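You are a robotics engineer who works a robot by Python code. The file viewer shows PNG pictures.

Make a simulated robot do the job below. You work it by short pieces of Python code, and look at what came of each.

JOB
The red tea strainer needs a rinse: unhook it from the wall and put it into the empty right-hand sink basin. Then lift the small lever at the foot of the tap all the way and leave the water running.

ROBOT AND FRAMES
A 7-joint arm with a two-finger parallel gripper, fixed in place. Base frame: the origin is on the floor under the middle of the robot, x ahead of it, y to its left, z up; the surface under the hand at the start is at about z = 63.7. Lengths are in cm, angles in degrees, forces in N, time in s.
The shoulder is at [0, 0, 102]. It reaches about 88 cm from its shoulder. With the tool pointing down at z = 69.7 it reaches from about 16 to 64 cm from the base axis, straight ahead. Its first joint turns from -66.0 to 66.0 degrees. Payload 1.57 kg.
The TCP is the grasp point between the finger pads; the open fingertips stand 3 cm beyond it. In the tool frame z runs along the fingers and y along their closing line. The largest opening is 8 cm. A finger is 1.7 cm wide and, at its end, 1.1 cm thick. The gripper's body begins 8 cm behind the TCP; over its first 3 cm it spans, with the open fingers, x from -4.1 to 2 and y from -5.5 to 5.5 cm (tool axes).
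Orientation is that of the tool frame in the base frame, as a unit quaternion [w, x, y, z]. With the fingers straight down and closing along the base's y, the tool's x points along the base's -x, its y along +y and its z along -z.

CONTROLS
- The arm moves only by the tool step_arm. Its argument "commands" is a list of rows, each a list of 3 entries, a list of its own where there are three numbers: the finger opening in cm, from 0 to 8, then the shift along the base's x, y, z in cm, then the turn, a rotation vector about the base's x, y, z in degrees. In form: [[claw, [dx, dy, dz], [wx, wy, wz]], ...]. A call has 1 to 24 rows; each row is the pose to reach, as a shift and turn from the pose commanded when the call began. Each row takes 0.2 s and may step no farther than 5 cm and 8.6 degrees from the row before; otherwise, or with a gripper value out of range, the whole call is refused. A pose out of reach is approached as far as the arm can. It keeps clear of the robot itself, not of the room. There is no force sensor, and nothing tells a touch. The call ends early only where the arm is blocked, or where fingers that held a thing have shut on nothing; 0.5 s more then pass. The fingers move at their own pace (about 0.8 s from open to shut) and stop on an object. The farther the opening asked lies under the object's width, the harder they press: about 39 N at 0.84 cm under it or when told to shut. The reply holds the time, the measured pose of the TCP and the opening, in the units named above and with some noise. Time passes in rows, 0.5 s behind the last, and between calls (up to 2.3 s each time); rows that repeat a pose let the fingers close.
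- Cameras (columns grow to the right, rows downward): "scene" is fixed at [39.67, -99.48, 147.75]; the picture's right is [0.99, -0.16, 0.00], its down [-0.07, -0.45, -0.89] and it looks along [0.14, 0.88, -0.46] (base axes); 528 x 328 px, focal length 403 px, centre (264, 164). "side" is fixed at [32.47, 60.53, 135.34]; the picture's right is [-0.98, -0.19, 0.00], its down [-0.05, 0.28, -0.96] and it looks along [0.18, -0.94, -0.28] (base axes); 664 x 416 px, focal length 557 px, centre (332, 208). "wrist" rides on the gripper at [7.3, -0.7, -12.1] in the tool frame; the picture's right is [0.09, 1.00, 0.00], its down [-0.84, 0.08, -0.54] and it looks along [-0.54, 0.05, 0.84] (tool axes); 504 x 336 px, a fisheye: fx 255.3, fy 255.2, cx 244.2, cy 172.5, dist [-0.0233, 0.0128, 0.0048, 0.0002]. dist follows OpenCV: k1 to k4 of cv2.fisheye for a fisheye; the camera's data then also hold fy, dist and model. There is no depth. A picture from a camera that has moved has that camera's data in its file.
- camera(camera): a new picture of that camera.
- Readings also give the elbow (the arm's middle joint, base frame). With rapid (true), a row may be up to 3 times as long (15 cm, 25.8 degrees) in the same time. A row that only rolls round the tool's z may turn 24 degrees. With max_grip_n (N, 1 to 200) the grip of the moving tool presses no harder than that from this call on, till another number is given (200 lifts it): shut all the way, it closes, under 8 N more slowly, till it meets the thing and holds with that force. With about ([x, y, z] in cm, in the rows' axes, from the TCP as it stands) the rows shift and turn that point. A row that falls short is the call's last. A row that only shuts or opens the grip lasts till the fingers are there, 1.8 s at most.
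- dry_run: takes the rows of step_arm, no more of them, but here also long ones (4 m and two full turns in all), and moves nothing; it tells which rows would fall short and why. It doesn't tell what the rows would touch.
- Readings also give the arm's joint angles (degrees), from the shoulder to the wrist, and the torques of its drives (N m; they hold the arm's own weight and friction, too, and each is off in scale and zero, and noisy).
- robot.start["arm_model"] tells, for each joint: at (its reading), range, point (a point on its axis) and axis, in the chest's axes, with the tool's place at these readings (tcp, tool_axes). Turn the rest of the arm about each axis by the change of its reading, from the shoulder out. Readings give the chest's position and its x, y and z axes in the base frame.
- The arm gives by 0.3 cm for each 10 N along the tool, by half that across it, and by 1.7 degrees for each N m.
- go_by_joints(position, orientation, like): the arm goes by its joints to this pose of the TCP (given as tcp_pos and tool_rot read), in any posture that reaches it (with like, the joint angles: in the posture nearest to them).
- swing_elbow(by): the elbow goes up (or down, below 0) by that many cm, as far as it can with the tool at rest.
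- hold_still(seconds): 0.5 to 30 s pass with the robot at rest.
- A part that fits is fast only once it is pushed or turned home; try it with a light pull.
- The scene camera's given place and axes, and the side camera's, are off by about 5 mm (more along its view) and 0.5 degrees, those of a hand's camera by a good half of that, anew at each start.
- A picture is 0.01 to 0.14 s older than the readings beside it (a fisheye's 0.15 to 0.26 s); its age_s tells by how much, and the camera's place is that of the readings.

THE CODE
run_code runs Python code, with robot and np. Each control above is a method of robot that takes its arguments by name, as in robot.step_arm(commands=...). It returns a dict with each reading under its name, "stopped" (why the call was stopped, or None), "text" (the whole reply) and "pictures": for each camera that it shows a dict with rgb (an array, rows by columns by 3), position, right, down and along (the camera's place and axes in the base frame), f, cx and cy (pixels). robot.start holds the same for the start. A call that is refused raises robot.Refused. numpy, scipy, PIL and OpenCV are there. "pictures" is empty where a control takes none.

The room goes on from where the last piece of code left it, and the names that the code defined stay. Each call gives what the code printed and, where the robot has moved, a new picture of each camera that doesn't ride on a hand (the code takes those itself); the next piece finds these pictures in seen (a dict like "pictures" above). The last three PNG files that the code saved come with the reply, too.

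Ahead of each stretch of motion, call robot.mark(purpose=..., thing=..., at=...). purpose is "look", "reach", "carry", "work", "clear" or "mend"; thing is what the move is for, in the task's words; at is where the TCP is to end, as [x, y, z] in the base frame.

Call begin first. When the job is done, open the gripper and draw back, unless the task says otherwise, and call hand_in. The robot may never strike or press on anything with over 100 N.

Request:
begin()

```text
The code runs in /workdir/runs/start0.
time_s: 0.0
tcp_pos: [35.39, -27.66, 115.43]
tool_rot: [0.0, 0.0, 1.0, 0.0]
gripper_width: 7.99
joint angles: [38.0, 19.5, 2.7, 69.5, 0.0, 88.3, -38.0]
joint torques: [-0.49, -10.01, -8.09, -4.18, 0.1, -0.12, 0.0]
elbow: [12.73, -9.74, 135.49]
chest position: [0.01, 0.01, 102.04]
chest axes: [[1.0, 0.0, 0.0], [0.0, 1.0, 0.0], [0.0, 0.0, 1.0]]
at 0 s; pictures: scene, side
```

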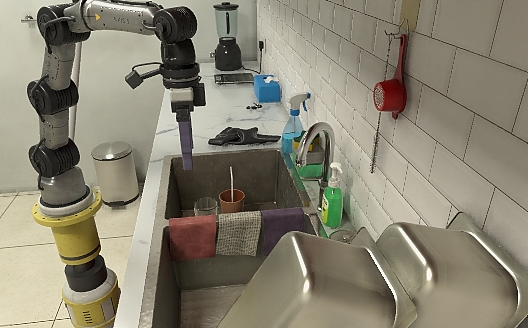

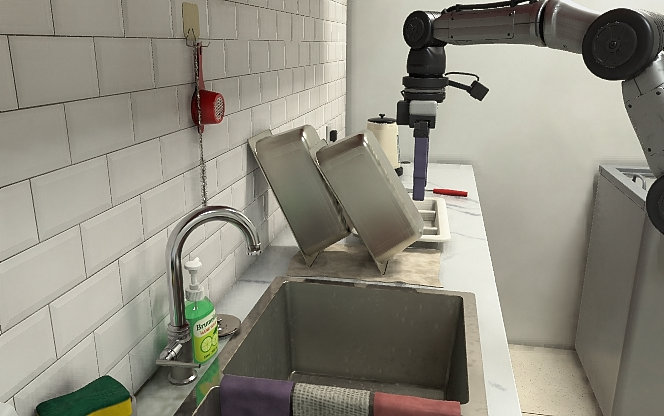

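```python
from PIL import Image
import cv2
s=robot.start
print(s.keys())
for k,v in s.items():
    if k!='pictures': print(k,v)
for k,p in s['pictures'].items():
    print(k,{a:b for a,b in p.items() if a!='rgb'})
def up(p,name,box=None,k=3):
    im=Image.fromarray(np.asarray(p['rgb']).astype(np.uint8))
    if box: im=im.crop(box)
    im=im.resize((int(im.width*k),int(im.height*k)),Image.LANCZOS); im.save(name)
up(s['pictures']['scene'],'a.png',k=3)
up(s['pictures']['side'],'b.png',k=2.5)
w=robot.camera(camera='wrist')
print(w['text'])
up(w['pictures']['wrist'],'c.png',k=2.5)
print({a:b for a,b in w['pictures']['wrist'].items() if a!='rgb'})
```

```text
dict_keys(['stopped', 'text', 'time_s', 'tcp_pos', 'tool_rot', 'gripper_width', 'joint angles', 'joint torques', 'elbow', 'chest position', 'chest axes', 'pictures', 'arm_model'])
stopped None
text time_s: 0.0
tcp_pos: [35.39, -27.66, 115.43]
tool_rot: [0.0, 0.0, 1.0, 0.0]
gripper_width: 7.99
joint angles: [38.0, 19.5, 2.7, 69.5, 0.0, 88.3, -38.0]
joint torques: [-0.49, -10.01, -8.09, -4.18, 0.1, -0.12, 0.0]
elbow: [12.73, -9.74, 135.49]
chest position: [0.01, 0.01, 102.04]
chest axes: [[1.0, 0.0, 0.0], [0.0, 1.0, 0.0], [0.0, 0.0, 1.0]]
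time_s 0.0
tcp_pos [35.39, -27.66, 115.43]
tool_rot [0.0, 0.0, 1.0, 0.0]
gripper_width 7.99
joint angles [38.0, 19.5, 2.7, 69.5, 0.0, 88.3, -38.0]
joint torques [-0.49, -10.01, -8.09, -4.18, 0.1, -0.12, 0.0]
elbow [12.73, -9.74, 135.49]
chest position [0.01, 0.01, 102.04]
chest axes [[1.0, 0.0, 0.0], [0.0, 1.0, 0.0], [0.0, 0.0, 1.0]]
arm_model {'at': [38.05, 19.52, 2.67, 69.54, 0.0, 88.27, -38.05], 'range': [[-64.0, 64.0], [-84.0, 118.0], [-26.0, 95.0], [2.0, 147.0], [-164.0, 164.0], [-115.0, 115.0], [-172.0, 172.0]], 'point': [[0.0, 0.0, -11.8], [0.0, 0.0, 0.0], [4.86, -3.81, 17.42], [12.45, -9.74, 33.45], [19.83, -15.52, 36.03], [35.38, -27.69, 35.43], [35.38, -27.69, 28.83]], 'axis': [[0.0, 0.0, -1.0], [0.6163, 0.7875, 0.0], [0.6163, 0.7875, 0.0], [0.6163, 0.7875, 0.0], [0.7871, -0.616, -0.0302], [0.6163, 0.7875, -0.0001], [0.0, 0.0, -1.0]], 'slides': [False, False, False, False, False, False, False], 'tcp': [35.38, -27.69, 13.33], 'tool_axes': [[-1.0, 0.0, 0.0], [0.0, 1.0, 0.0], [0.0, 0.0, -1.0]]}
scene {'position': array([ 39.67, -99.48, 147.75]), 'right': array([ 0.9877, -0.1561,  0.    ]), 'down': array([-0.0717, -0.4536, -0.8883]), 'along': array([ 0.1387,  0.8774, -0.4593]), 'f': 403.4, 'cx': 264.0, 'cy': 164.0, 'age_s': 0.03}
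wrist {'position': array([ 27.98, -28.42, 127.48]), 'right': array([-0.0938,  0.9956,  0.001 ]), 'down': array([0.8368, 0.0783, 0.5418]), 'along': array([ 0.5394,  0.0516, -0.8405]), 'f': 255.3, 'cx': 244.2, 'cy': 172.5, 'fy': 255.2, 'dist': array([-0.0233,  0.0128,  0.0048,  0.0002]), 'model': 'fisheye', 'age_s': 0.216}
side {'position': array([ 32.47,  60.53, 135.34]), 'right': array([-0.9814, -0.1918,  0.    ]), 'down': array([-0.0537,  0.275 , -0.9599]), 'along': array([ 0.1841, -0.9421, -0.2802]), 'f': 556.7, 'cx': 332.0, 'cy': 208.0, 'age_s': 0.023}
taken
{'position': array([ 27.98, -28.42, 127.48]), 'right': array([-0.0938,  0.9956,  0.001 ]), 'down': array([0.8368, 0.0783, 0.5418]), 'along': array([ 0.5394,  0.0516, -0.8405]), 'f': 255.3, 'cx': 244.2, 'cy': 172.5, 'fy': 255.2, 'dist': array([-0.0233,  0.0128,  0.0048,  0.0002]), 'model': 'fisheye', 'age_s': 0.216}
at 0 s; pictures: a.png, b.png, c.png
```

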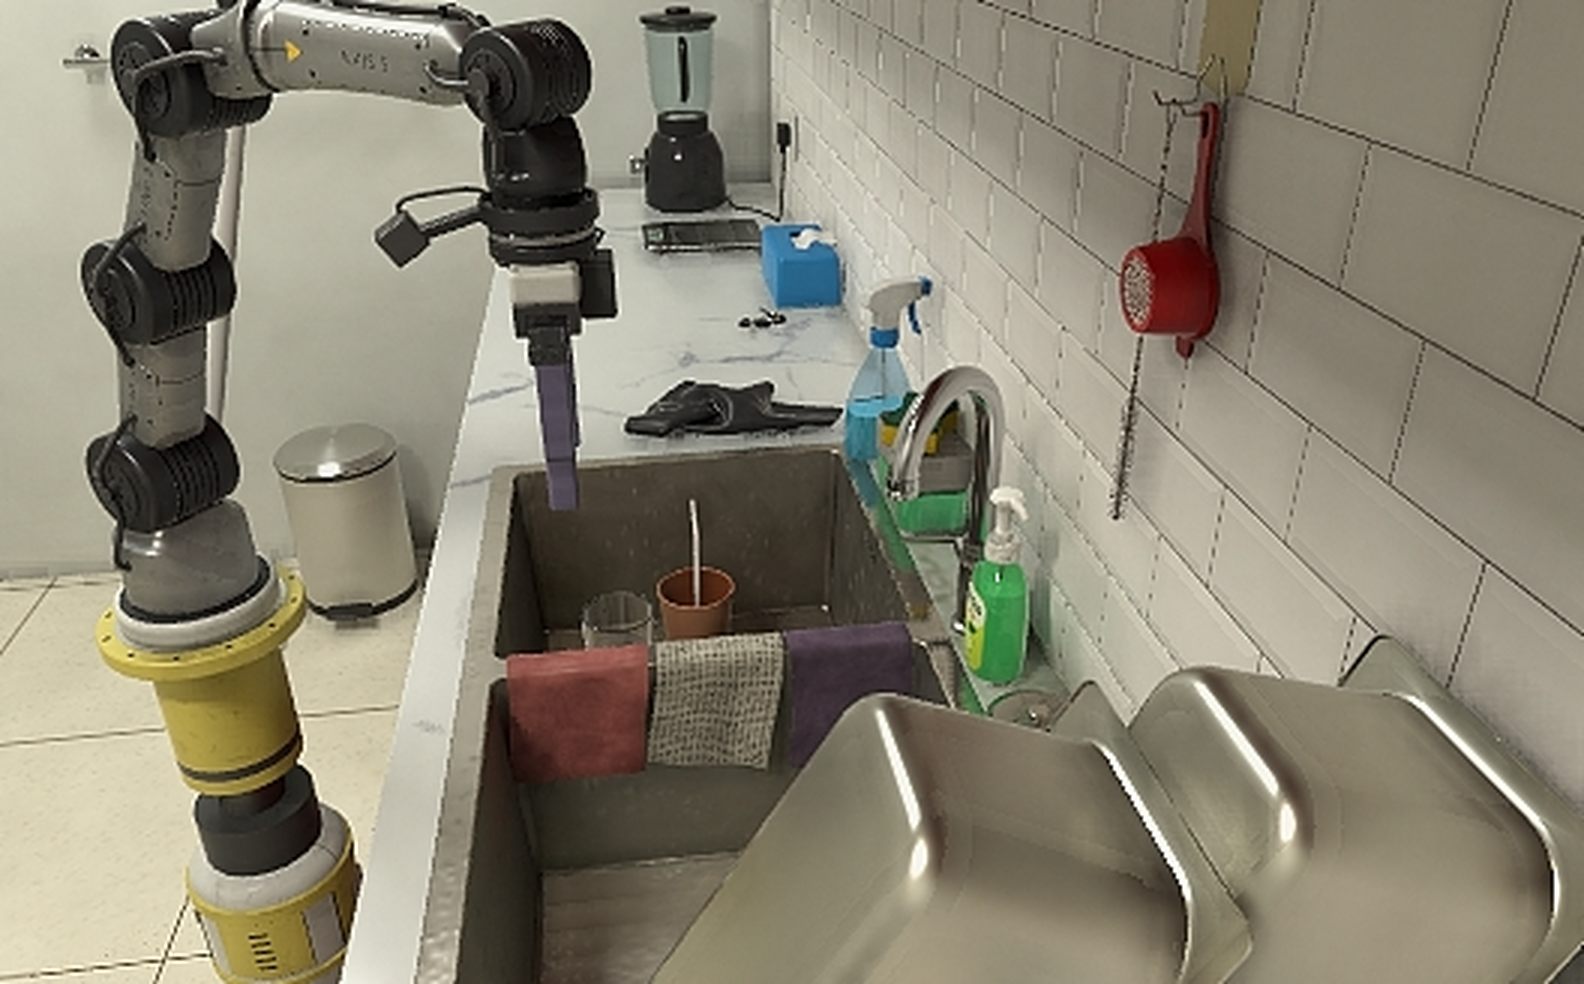

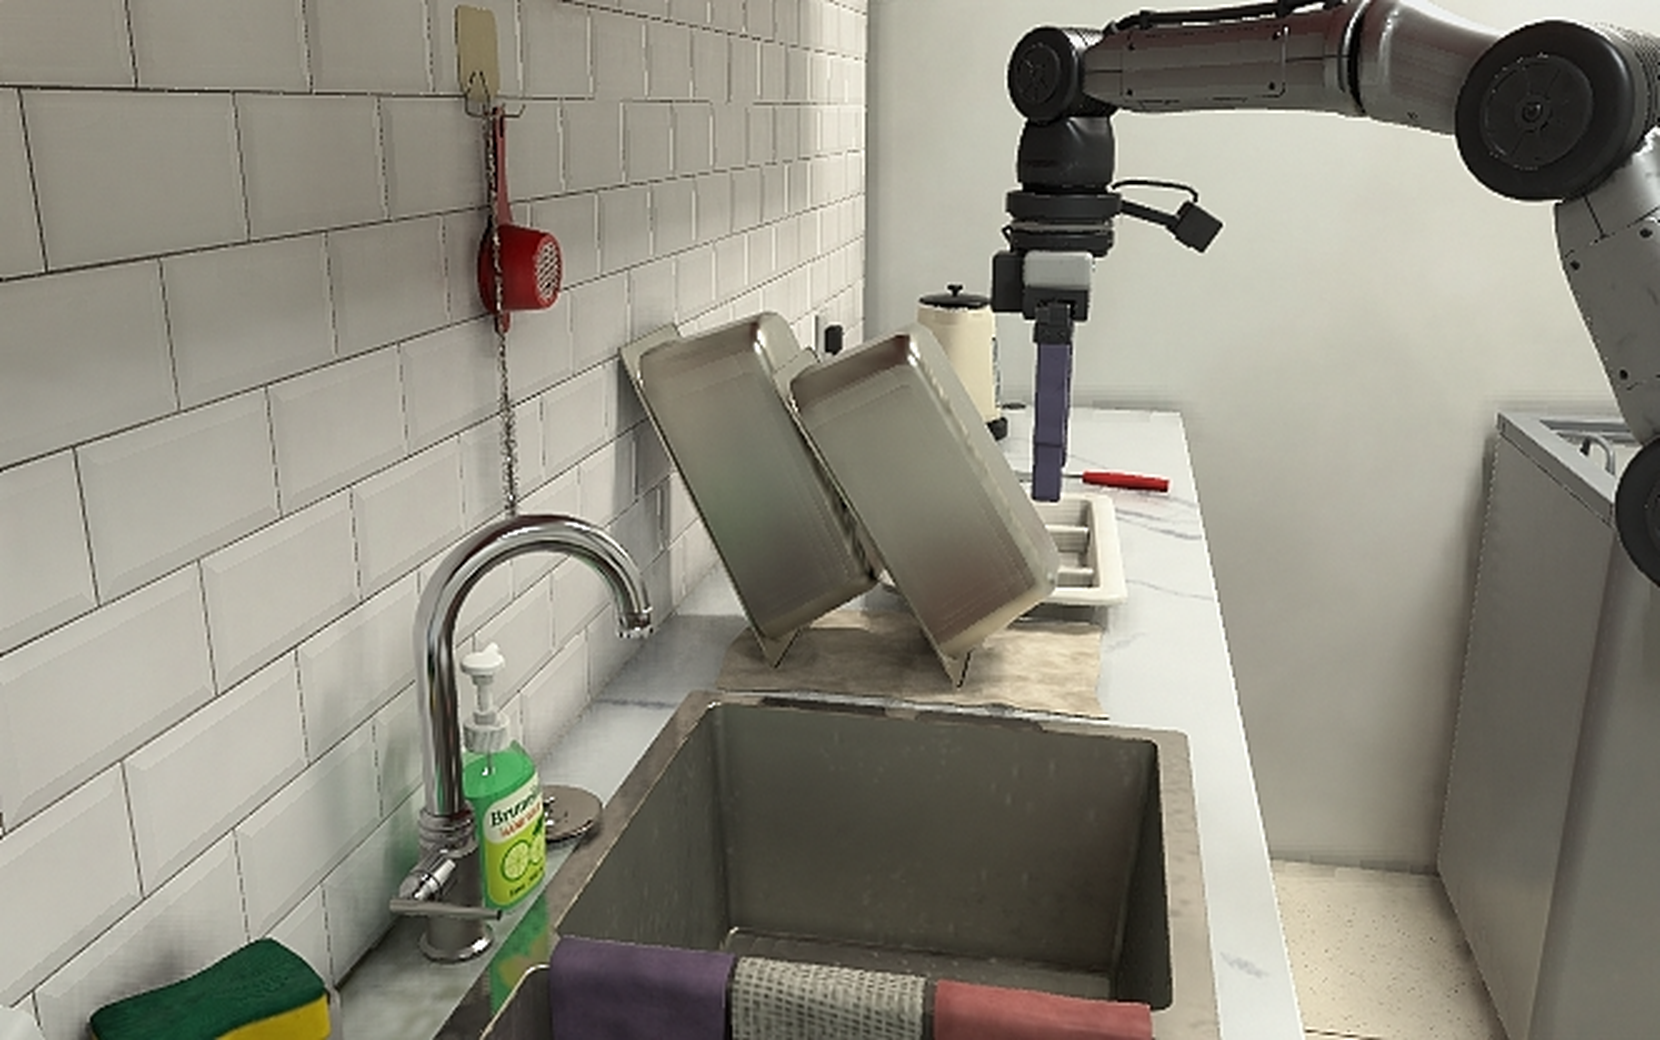

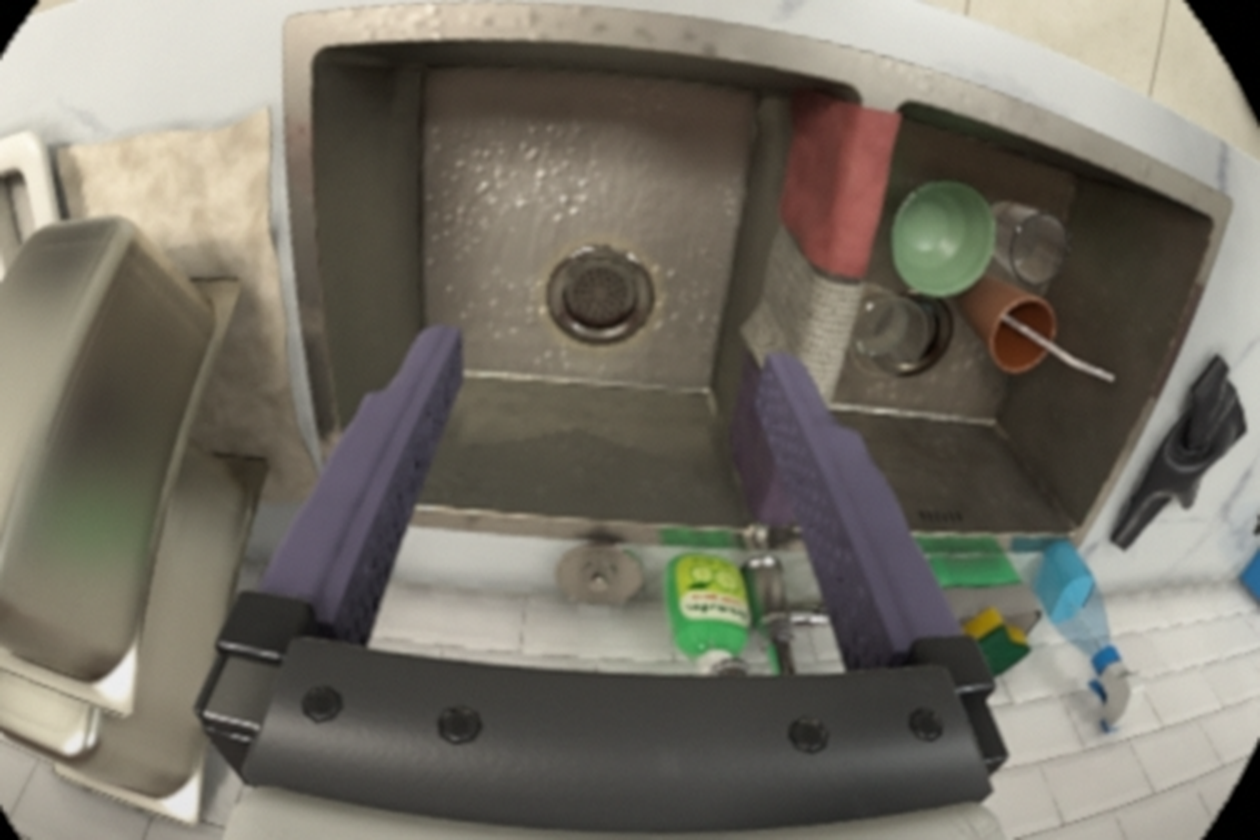

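```python
P0=dict(s['pictures']); P0['wrist']=w['pictures']['wrist']
def avg(cam,n=6):
    ps=[robot.camera(camera=cam)['pictures'][cam] for _ in range(n)]
    p=dict(ps[-1]); p['rgb']=np.mean([np.asarray(q['rgb'],float) for q in ps],0)
    for k in ('position','right','down','along'): p[k]=np.mean([q[k] for q in ps],0)
    return p
SC=avg('scene'); SD=avg('side'); WR=avg('wrist')
from PIL import ImageDraw
def zoom(p,name,box,k=10,pts=None,step=10):
    im=Image.fromarray(np.clip(np.asarray(p['rgb']),0,255).astype(np.uint8)).crop(box)
    im=im.resize((int(im.width*k),int(im.height*k)),Image.BICUBIC)
    d=ImageDraw.Draw(im)
    for x in range((box[0]//step+1)*step,box[2],step):
        d.line([((x-box[0])*k,0),((x-box[0])*k,8)],fill=(0,0,255)); d.text(((x-box[0])*k+2,8),str(x),fill=(0,0,255))
    for y in range((box[1]//step+1)*step,box[3],step):
        d.line([(0,(y-box[1])*k),(8,(y-box[1])*k)],fill=(0,0,255)); d.text((10,(y-box[1])*k-5),str(y),fill=(0,0,255))
    if pts is not None:
        for (u,v) in pts:
            x,y=(u-box[0])*k,(v-box[1])*k
            d.ellipse([x-2,y-2,x+2,y+2],fill=(0,255,255))
    im.save(name)
zoom(SC,'a.png',(360,0,440,130),k=9)
zoom(SD,'b.png',(165,0,245,140),k=9)
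zoom(SD,'c.png',(140,300,240,400),k=10)
```

```text
at 0 s; pictures: a.png, b.png, c.png
```

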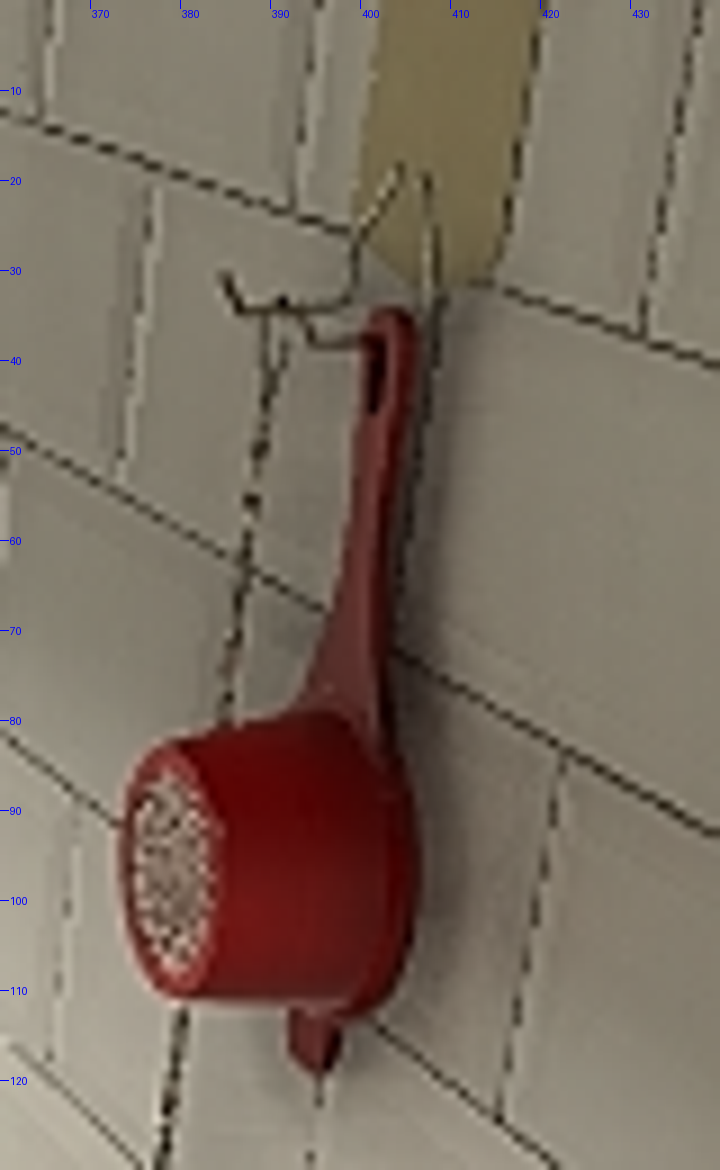

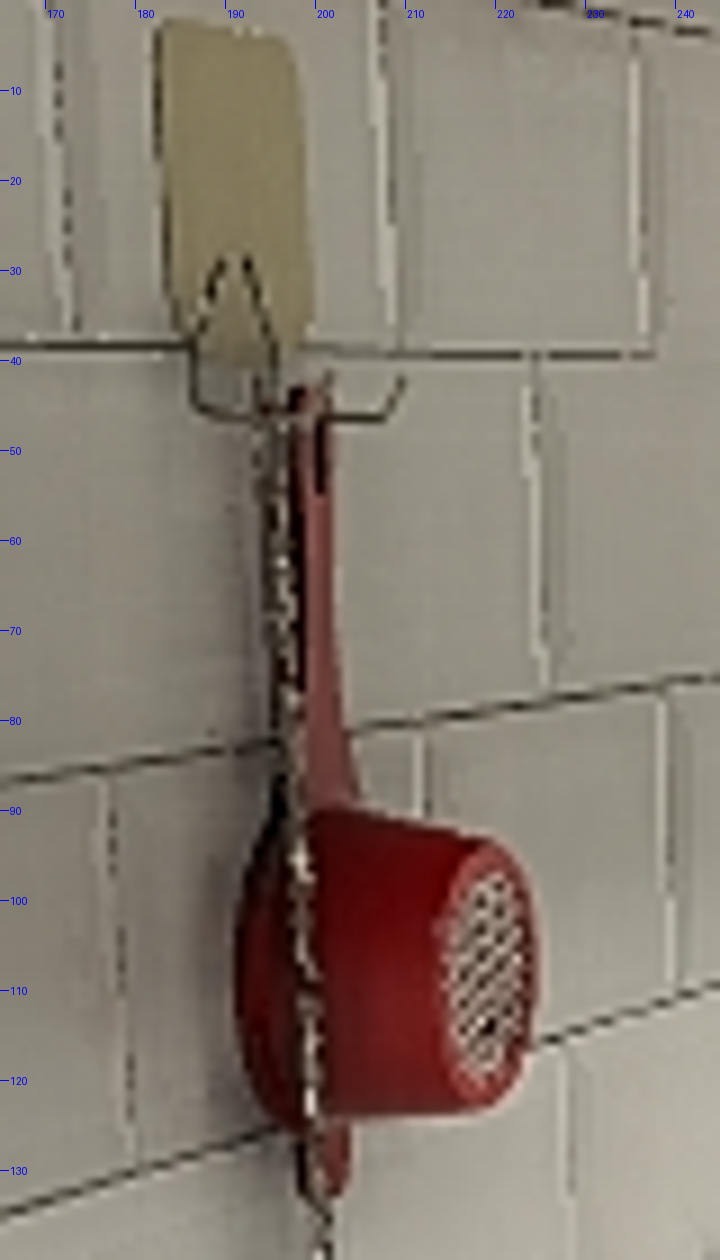

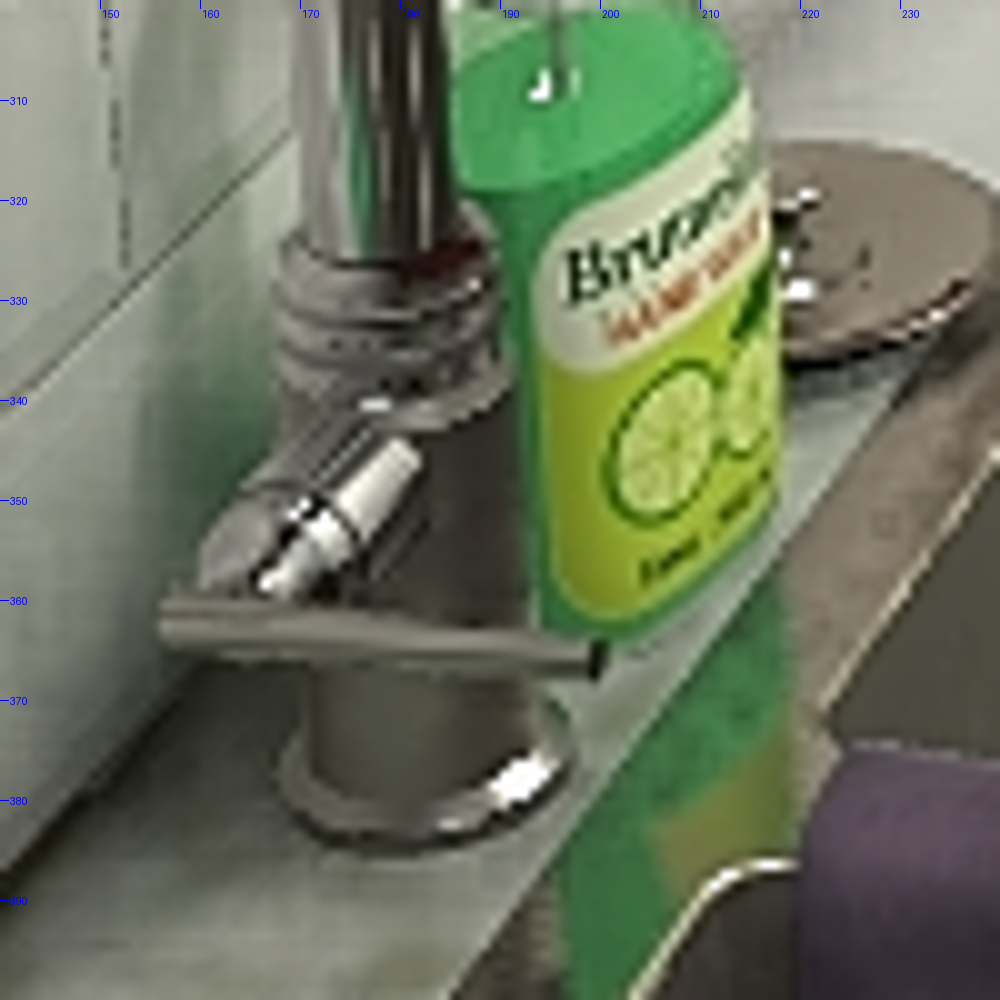

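```python
np.set_printoptions(precision=2,suppress=True,linewidth=150)
def ray(p,u,v):
    if p.get('model')=='fisheye':
        x=(u-p['cx'])/p['f']; y=(v-p['cy'])/p['fy']; td=np.hypot(x,y); t=td; k=p['dist']
        for _ in range(30): t=td/(1+k[0]*t**2+k[1]*t**4+k[2]*t**6+k[3]*t**8)
        d=np.array([x/td*np.sin(t),y/td*np.sin(t),np.cos(t)])
    else:
        d=np.array([(u-p['cx'])/p['f'],(v-p['cy'])/p['f'],1])
    d=d[0]*p['right']+d[1]*p['down']+d[2]*p['along']
    return np.array(p['position'],float),d/np.linalg.norm(d)
def proj(p,X):
    r=np.array(X,float)-p['position']; x,y,z=r@p['right'],r@p['down'],r@p['along']
    if p.get('model')=='fisheye':
        h=np.hypot(x,y); t=np.arctan2(h,z); k=p['dist']; td=t*(1+k[0]*t**2+k[1]*t**4+k[2]*t**6+k[3]*t**8)
        return np.array([p['cx']+p['f']*td*x/h,p['cy']+p['fy']*td*y/h])
    return np.array([p['cx']+p['f']*x/z,p['cy']+p['f']*y/z])
def tri(*obs):
    A=np.zeros((3,3));b=np.zeros(3)
    for p,u,v in obs:
        o,d=ray(p,u,v); M=np.eye(3)-np.outer(d,d); A+=M;b+=M@o
    X=np.linalg.solve(A,b)
    return X,[ (proj(p,X)-[u,v]).round(1) for p,u,v in obs]
def onplane(p,u,v,ax,val):
    o,d=ray(p,u,v); return o+d*(val-o[ax])/d[ax]
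for n,a,b in [('mesh centre',(379,96.5),(219,108.3)),('tab',(395,119.3),(201.5,133.3)),('top',(403,34),(199.5,42.3)),('prongR tip',(391.3,33),(209.8,41.8)),('prongR bend',(394.5,38.2),(207.7,46.3)),('prongL tip',(385,30.3),(201.7,41.3)),('prongL root',(399,33.7),(186.7,45.3)),('wire apex',(406,18.5),(191,28.5)),('spout',(298.5,166),(254,254)),('soap top',(335.5,164),(194,261))]:
    print(n,*tri((SC,*a),(SD,*b)))
print('tcp tips', proj(SC,[35.39,-27.66-4.5,112.43]),proj(SC,[35.39,-27.66+4.5,112.43]),proj(SD,[35.39,-27.66-4.5,112.43]),proj(SD,[35.39,-27.66+4.5,112.43]))
zoom(SC,'a.png',(280,110,380,250),k=8)
zoom(WR,'b.png',(210,190,370,290),k=8)
zoom(SC,'c.png',(110,0,230,180),k=7,pts=[proj(SC,[35.39+a,-27.66+b,112.43]) for a in(-.85,.85) for b in(-5.1,-4,4,5.1)])
```

```text
mesh centre [ 71.18 -33.07 124.87] [array([-0.5,  1. ]), array([-0.5, -1. ])]
tab [ 74.88 -33.24 120.31] [array([-0.6,  1. ]), array([-0.6, -1. ])]
top [ 74.01 -33.16 135.89] [array([-0. ,  0.2]), array([-0. , -0.1])]
prongR tip [ 72.01 -32.87 136.01] [array([-0.1,  0.5]), array([-0.1, -0.4])]
prongR bend [ 72.56 -33.19 135.24] [array([-0.1,  0.2]), array([-0. , -0.2])]
prongL tip [ 72.18 -29.95 136.03] [array([-0. ,  0.2]), array([-0. , -0.2])]
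prongL root [ 74.9  -29.95 135.39] [array([-0. ,  0.2]), array([-0. , -0.1])]
wire apex [ 74.8  -31.85 138.16] [array([-0.1,  0.4]), array([-0.1, -0.4])]
spout [ 60.56 -18.03 103.8 ] [array([-0.7,  0.5]), array([-1.1, -0.7])]
soap top [ 70.12 -16.4  102.62] [array([-1. ,  0.9]), array([-1.5, -1.3])]
tcp tips [184.42 170.19] [185.16 149.65] [420.05 186.42] [417.55 200.34]
at 0 s; pictures: a.png, b.png, c.png
```

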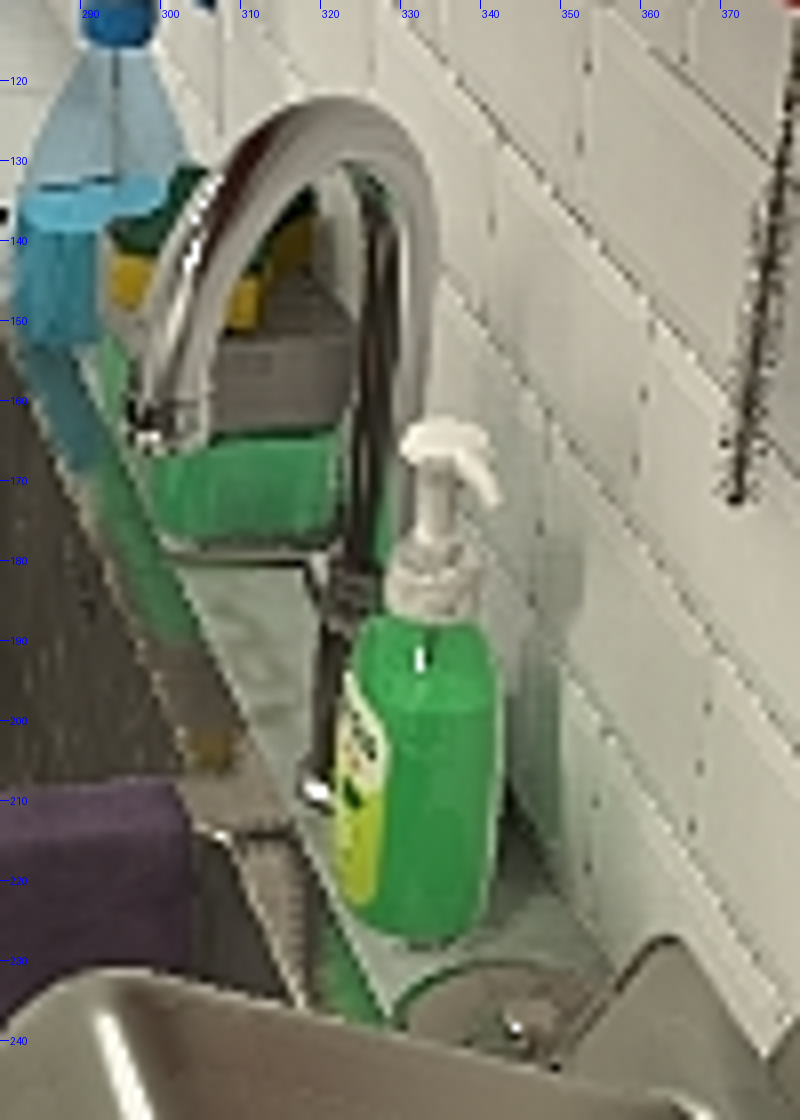

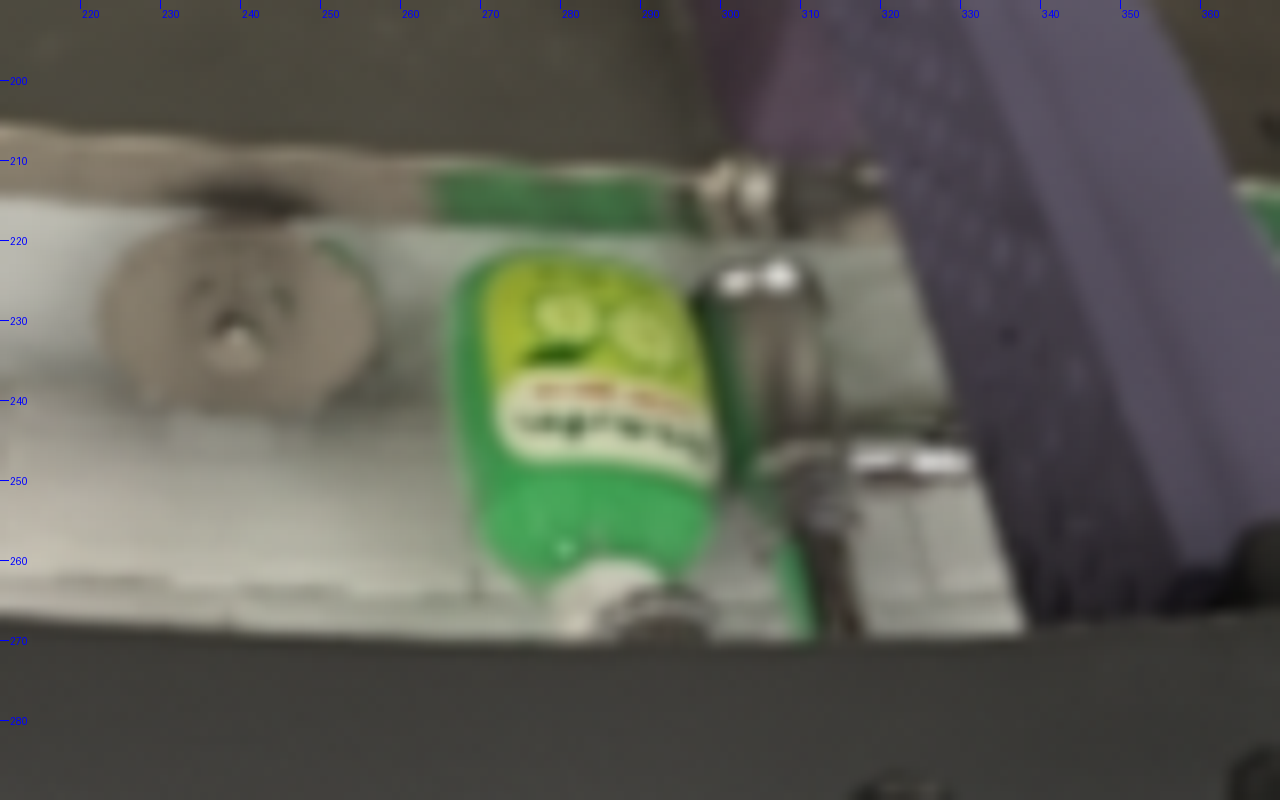

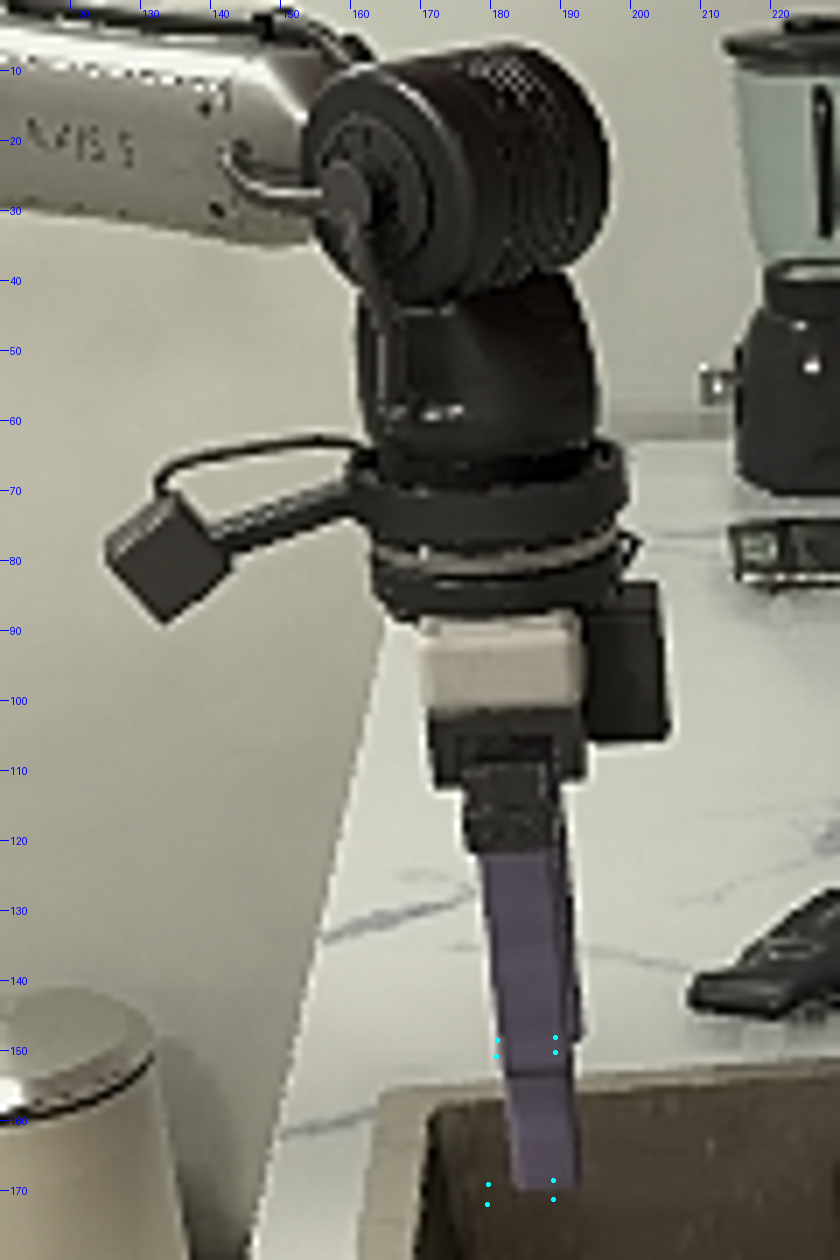

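```python
tips=[[35.39+a,-27.66+b,112.43] for a in(-.85,.85) for b in(-5.1,-4,4,5.1)]
zoom(SD,'a.png',(385,90,475,215),k=9,pts=[proj(SD,t) for t in tips])
zoom(WR,'b.png',(100,0,400,240),k=5,pts=[proj(WR,t) for t in tips])
zoom(SD,'c.png',(190,250,520,416),k=5)
```

```text
at 0 s; pictures: a.png, b.png, c.png
```

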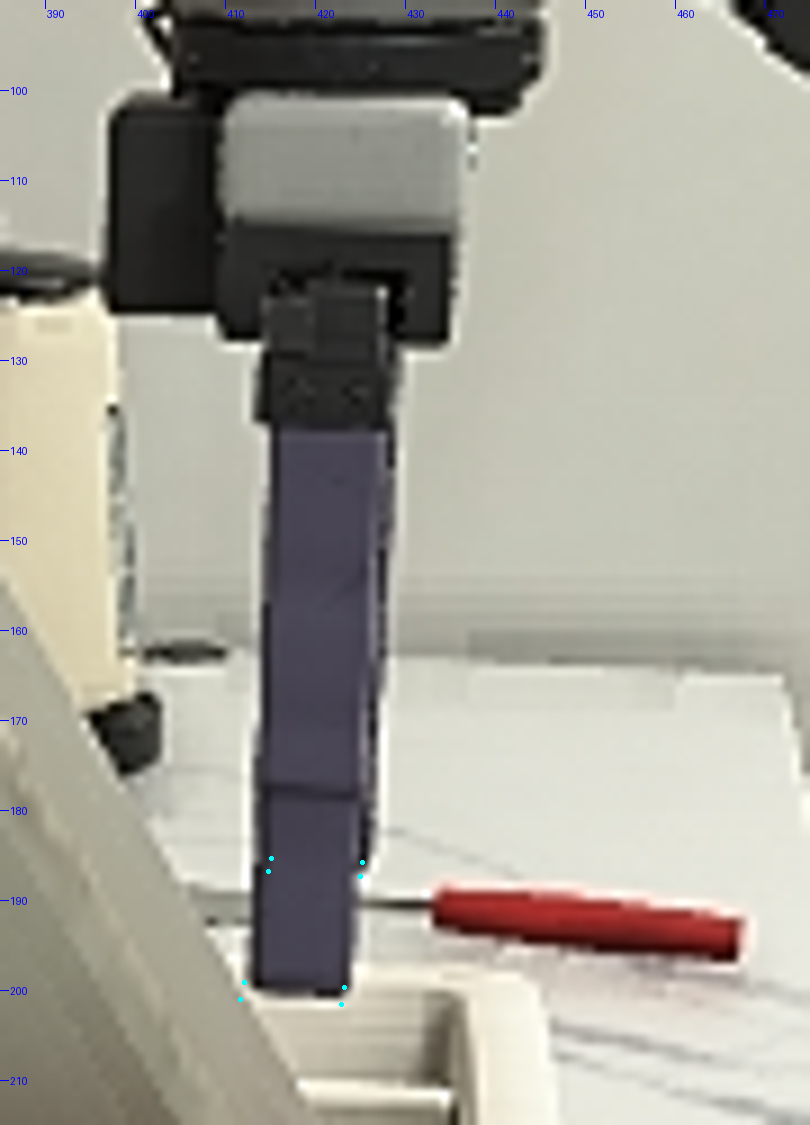

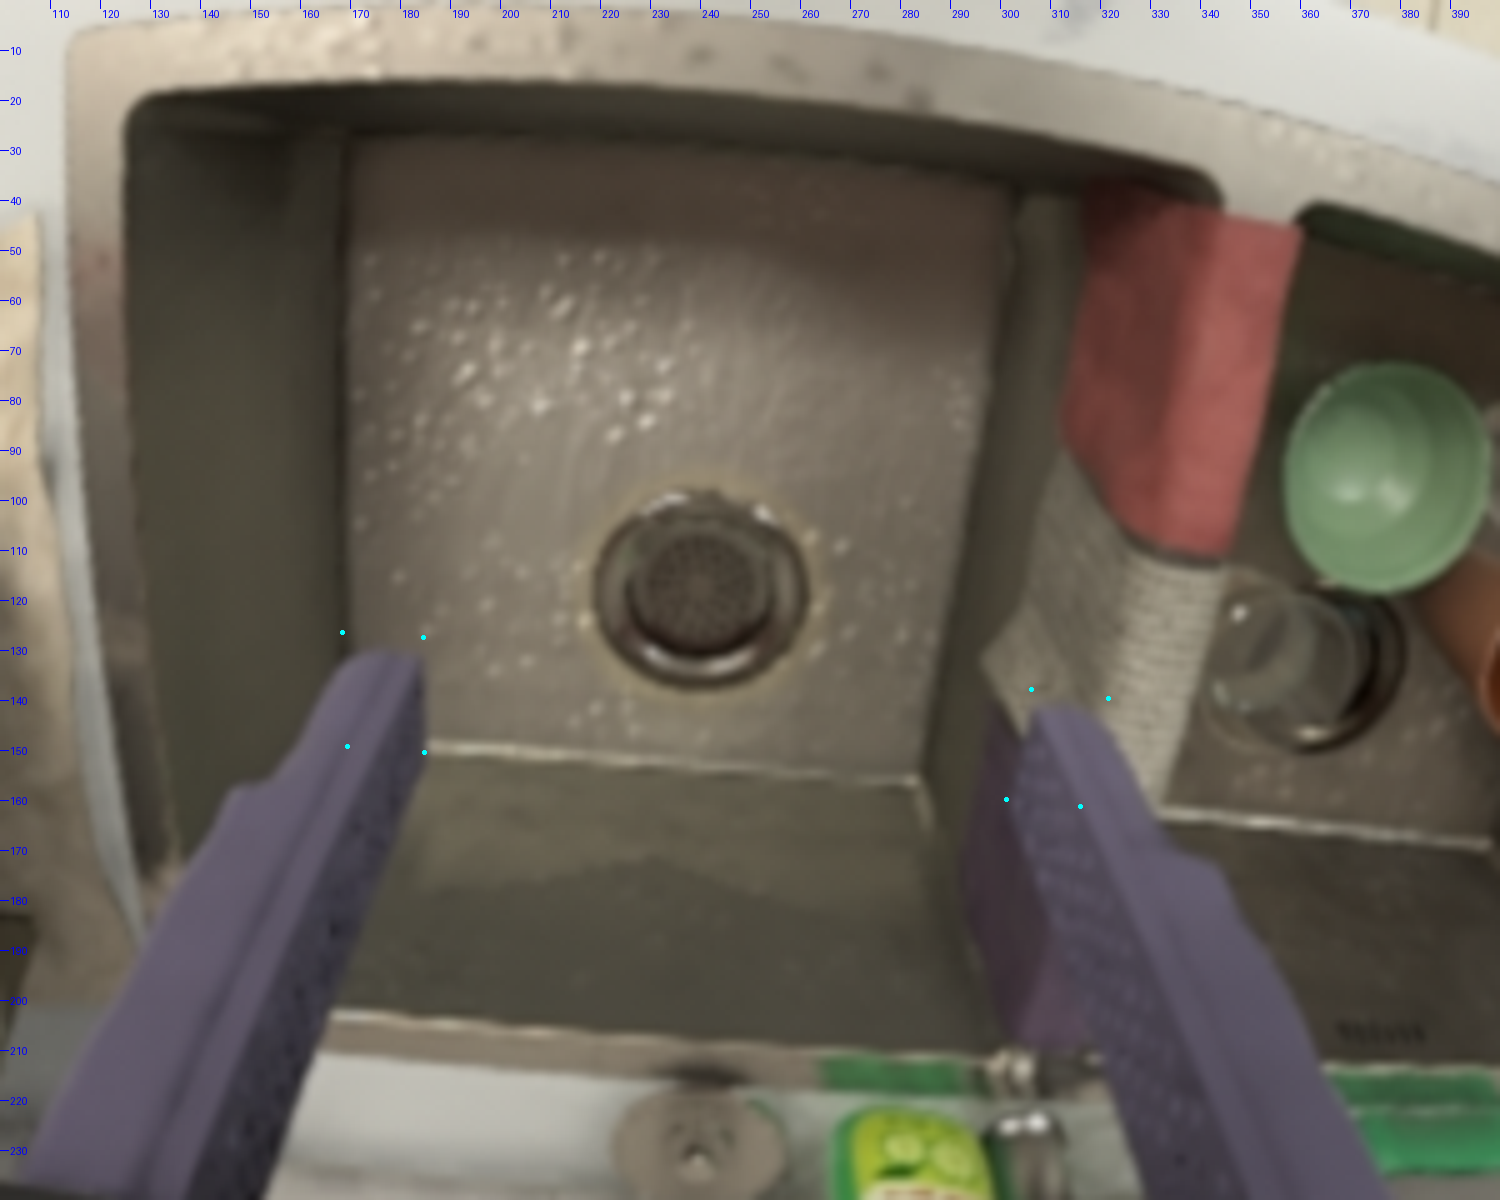

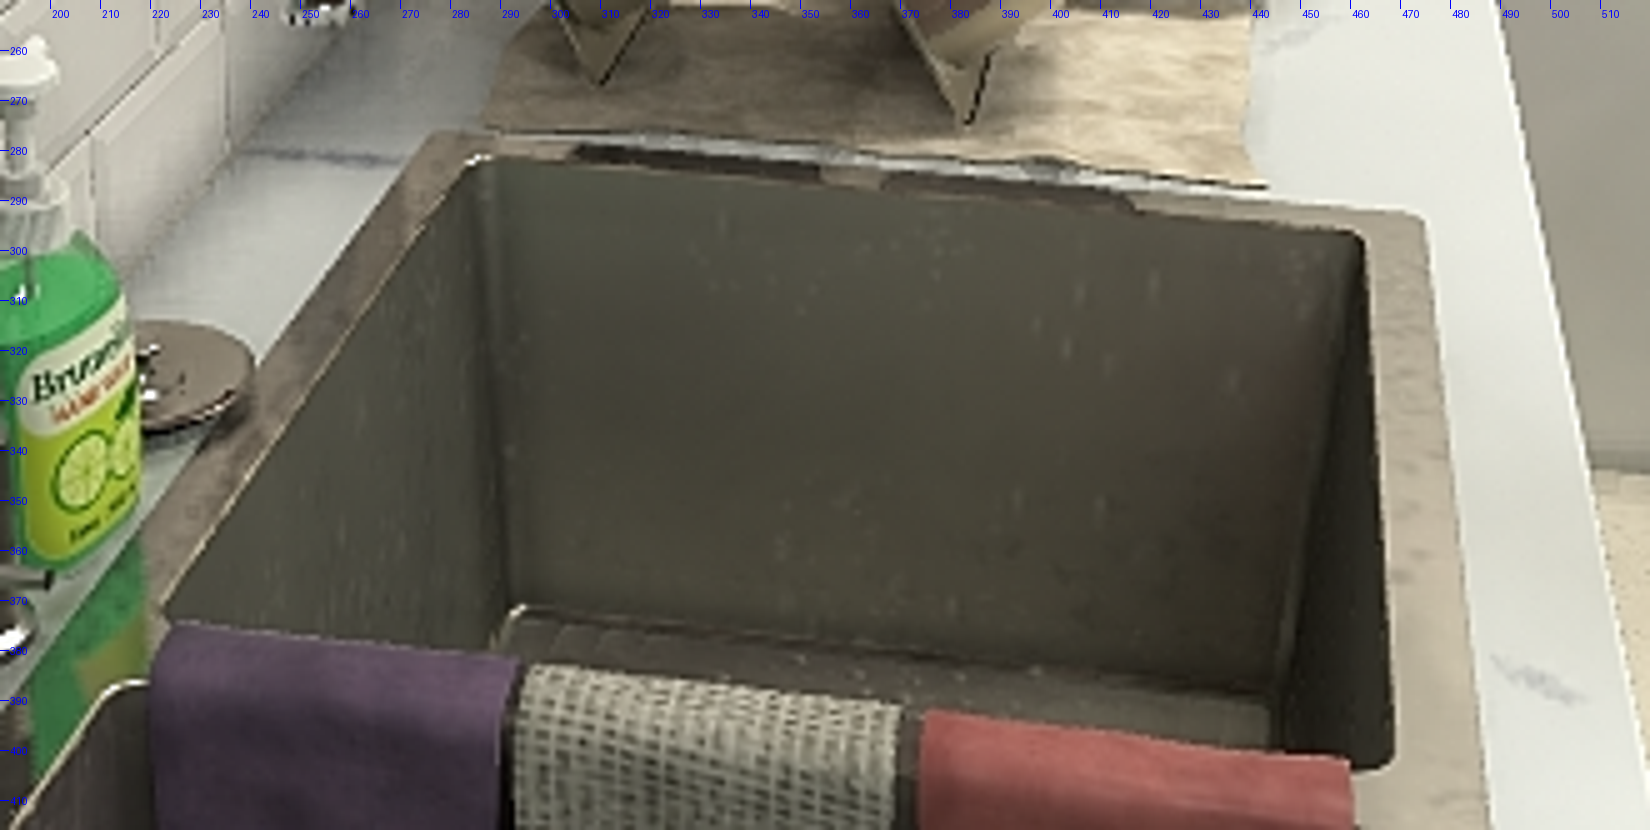

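```python
zoom(SC,'d.png',(120,80,400,328),k=5)
zoom(WR,'e.png',(330,20,504,310),k=5)
```

```text
at 0 s; pictures: d.png, e.png
```

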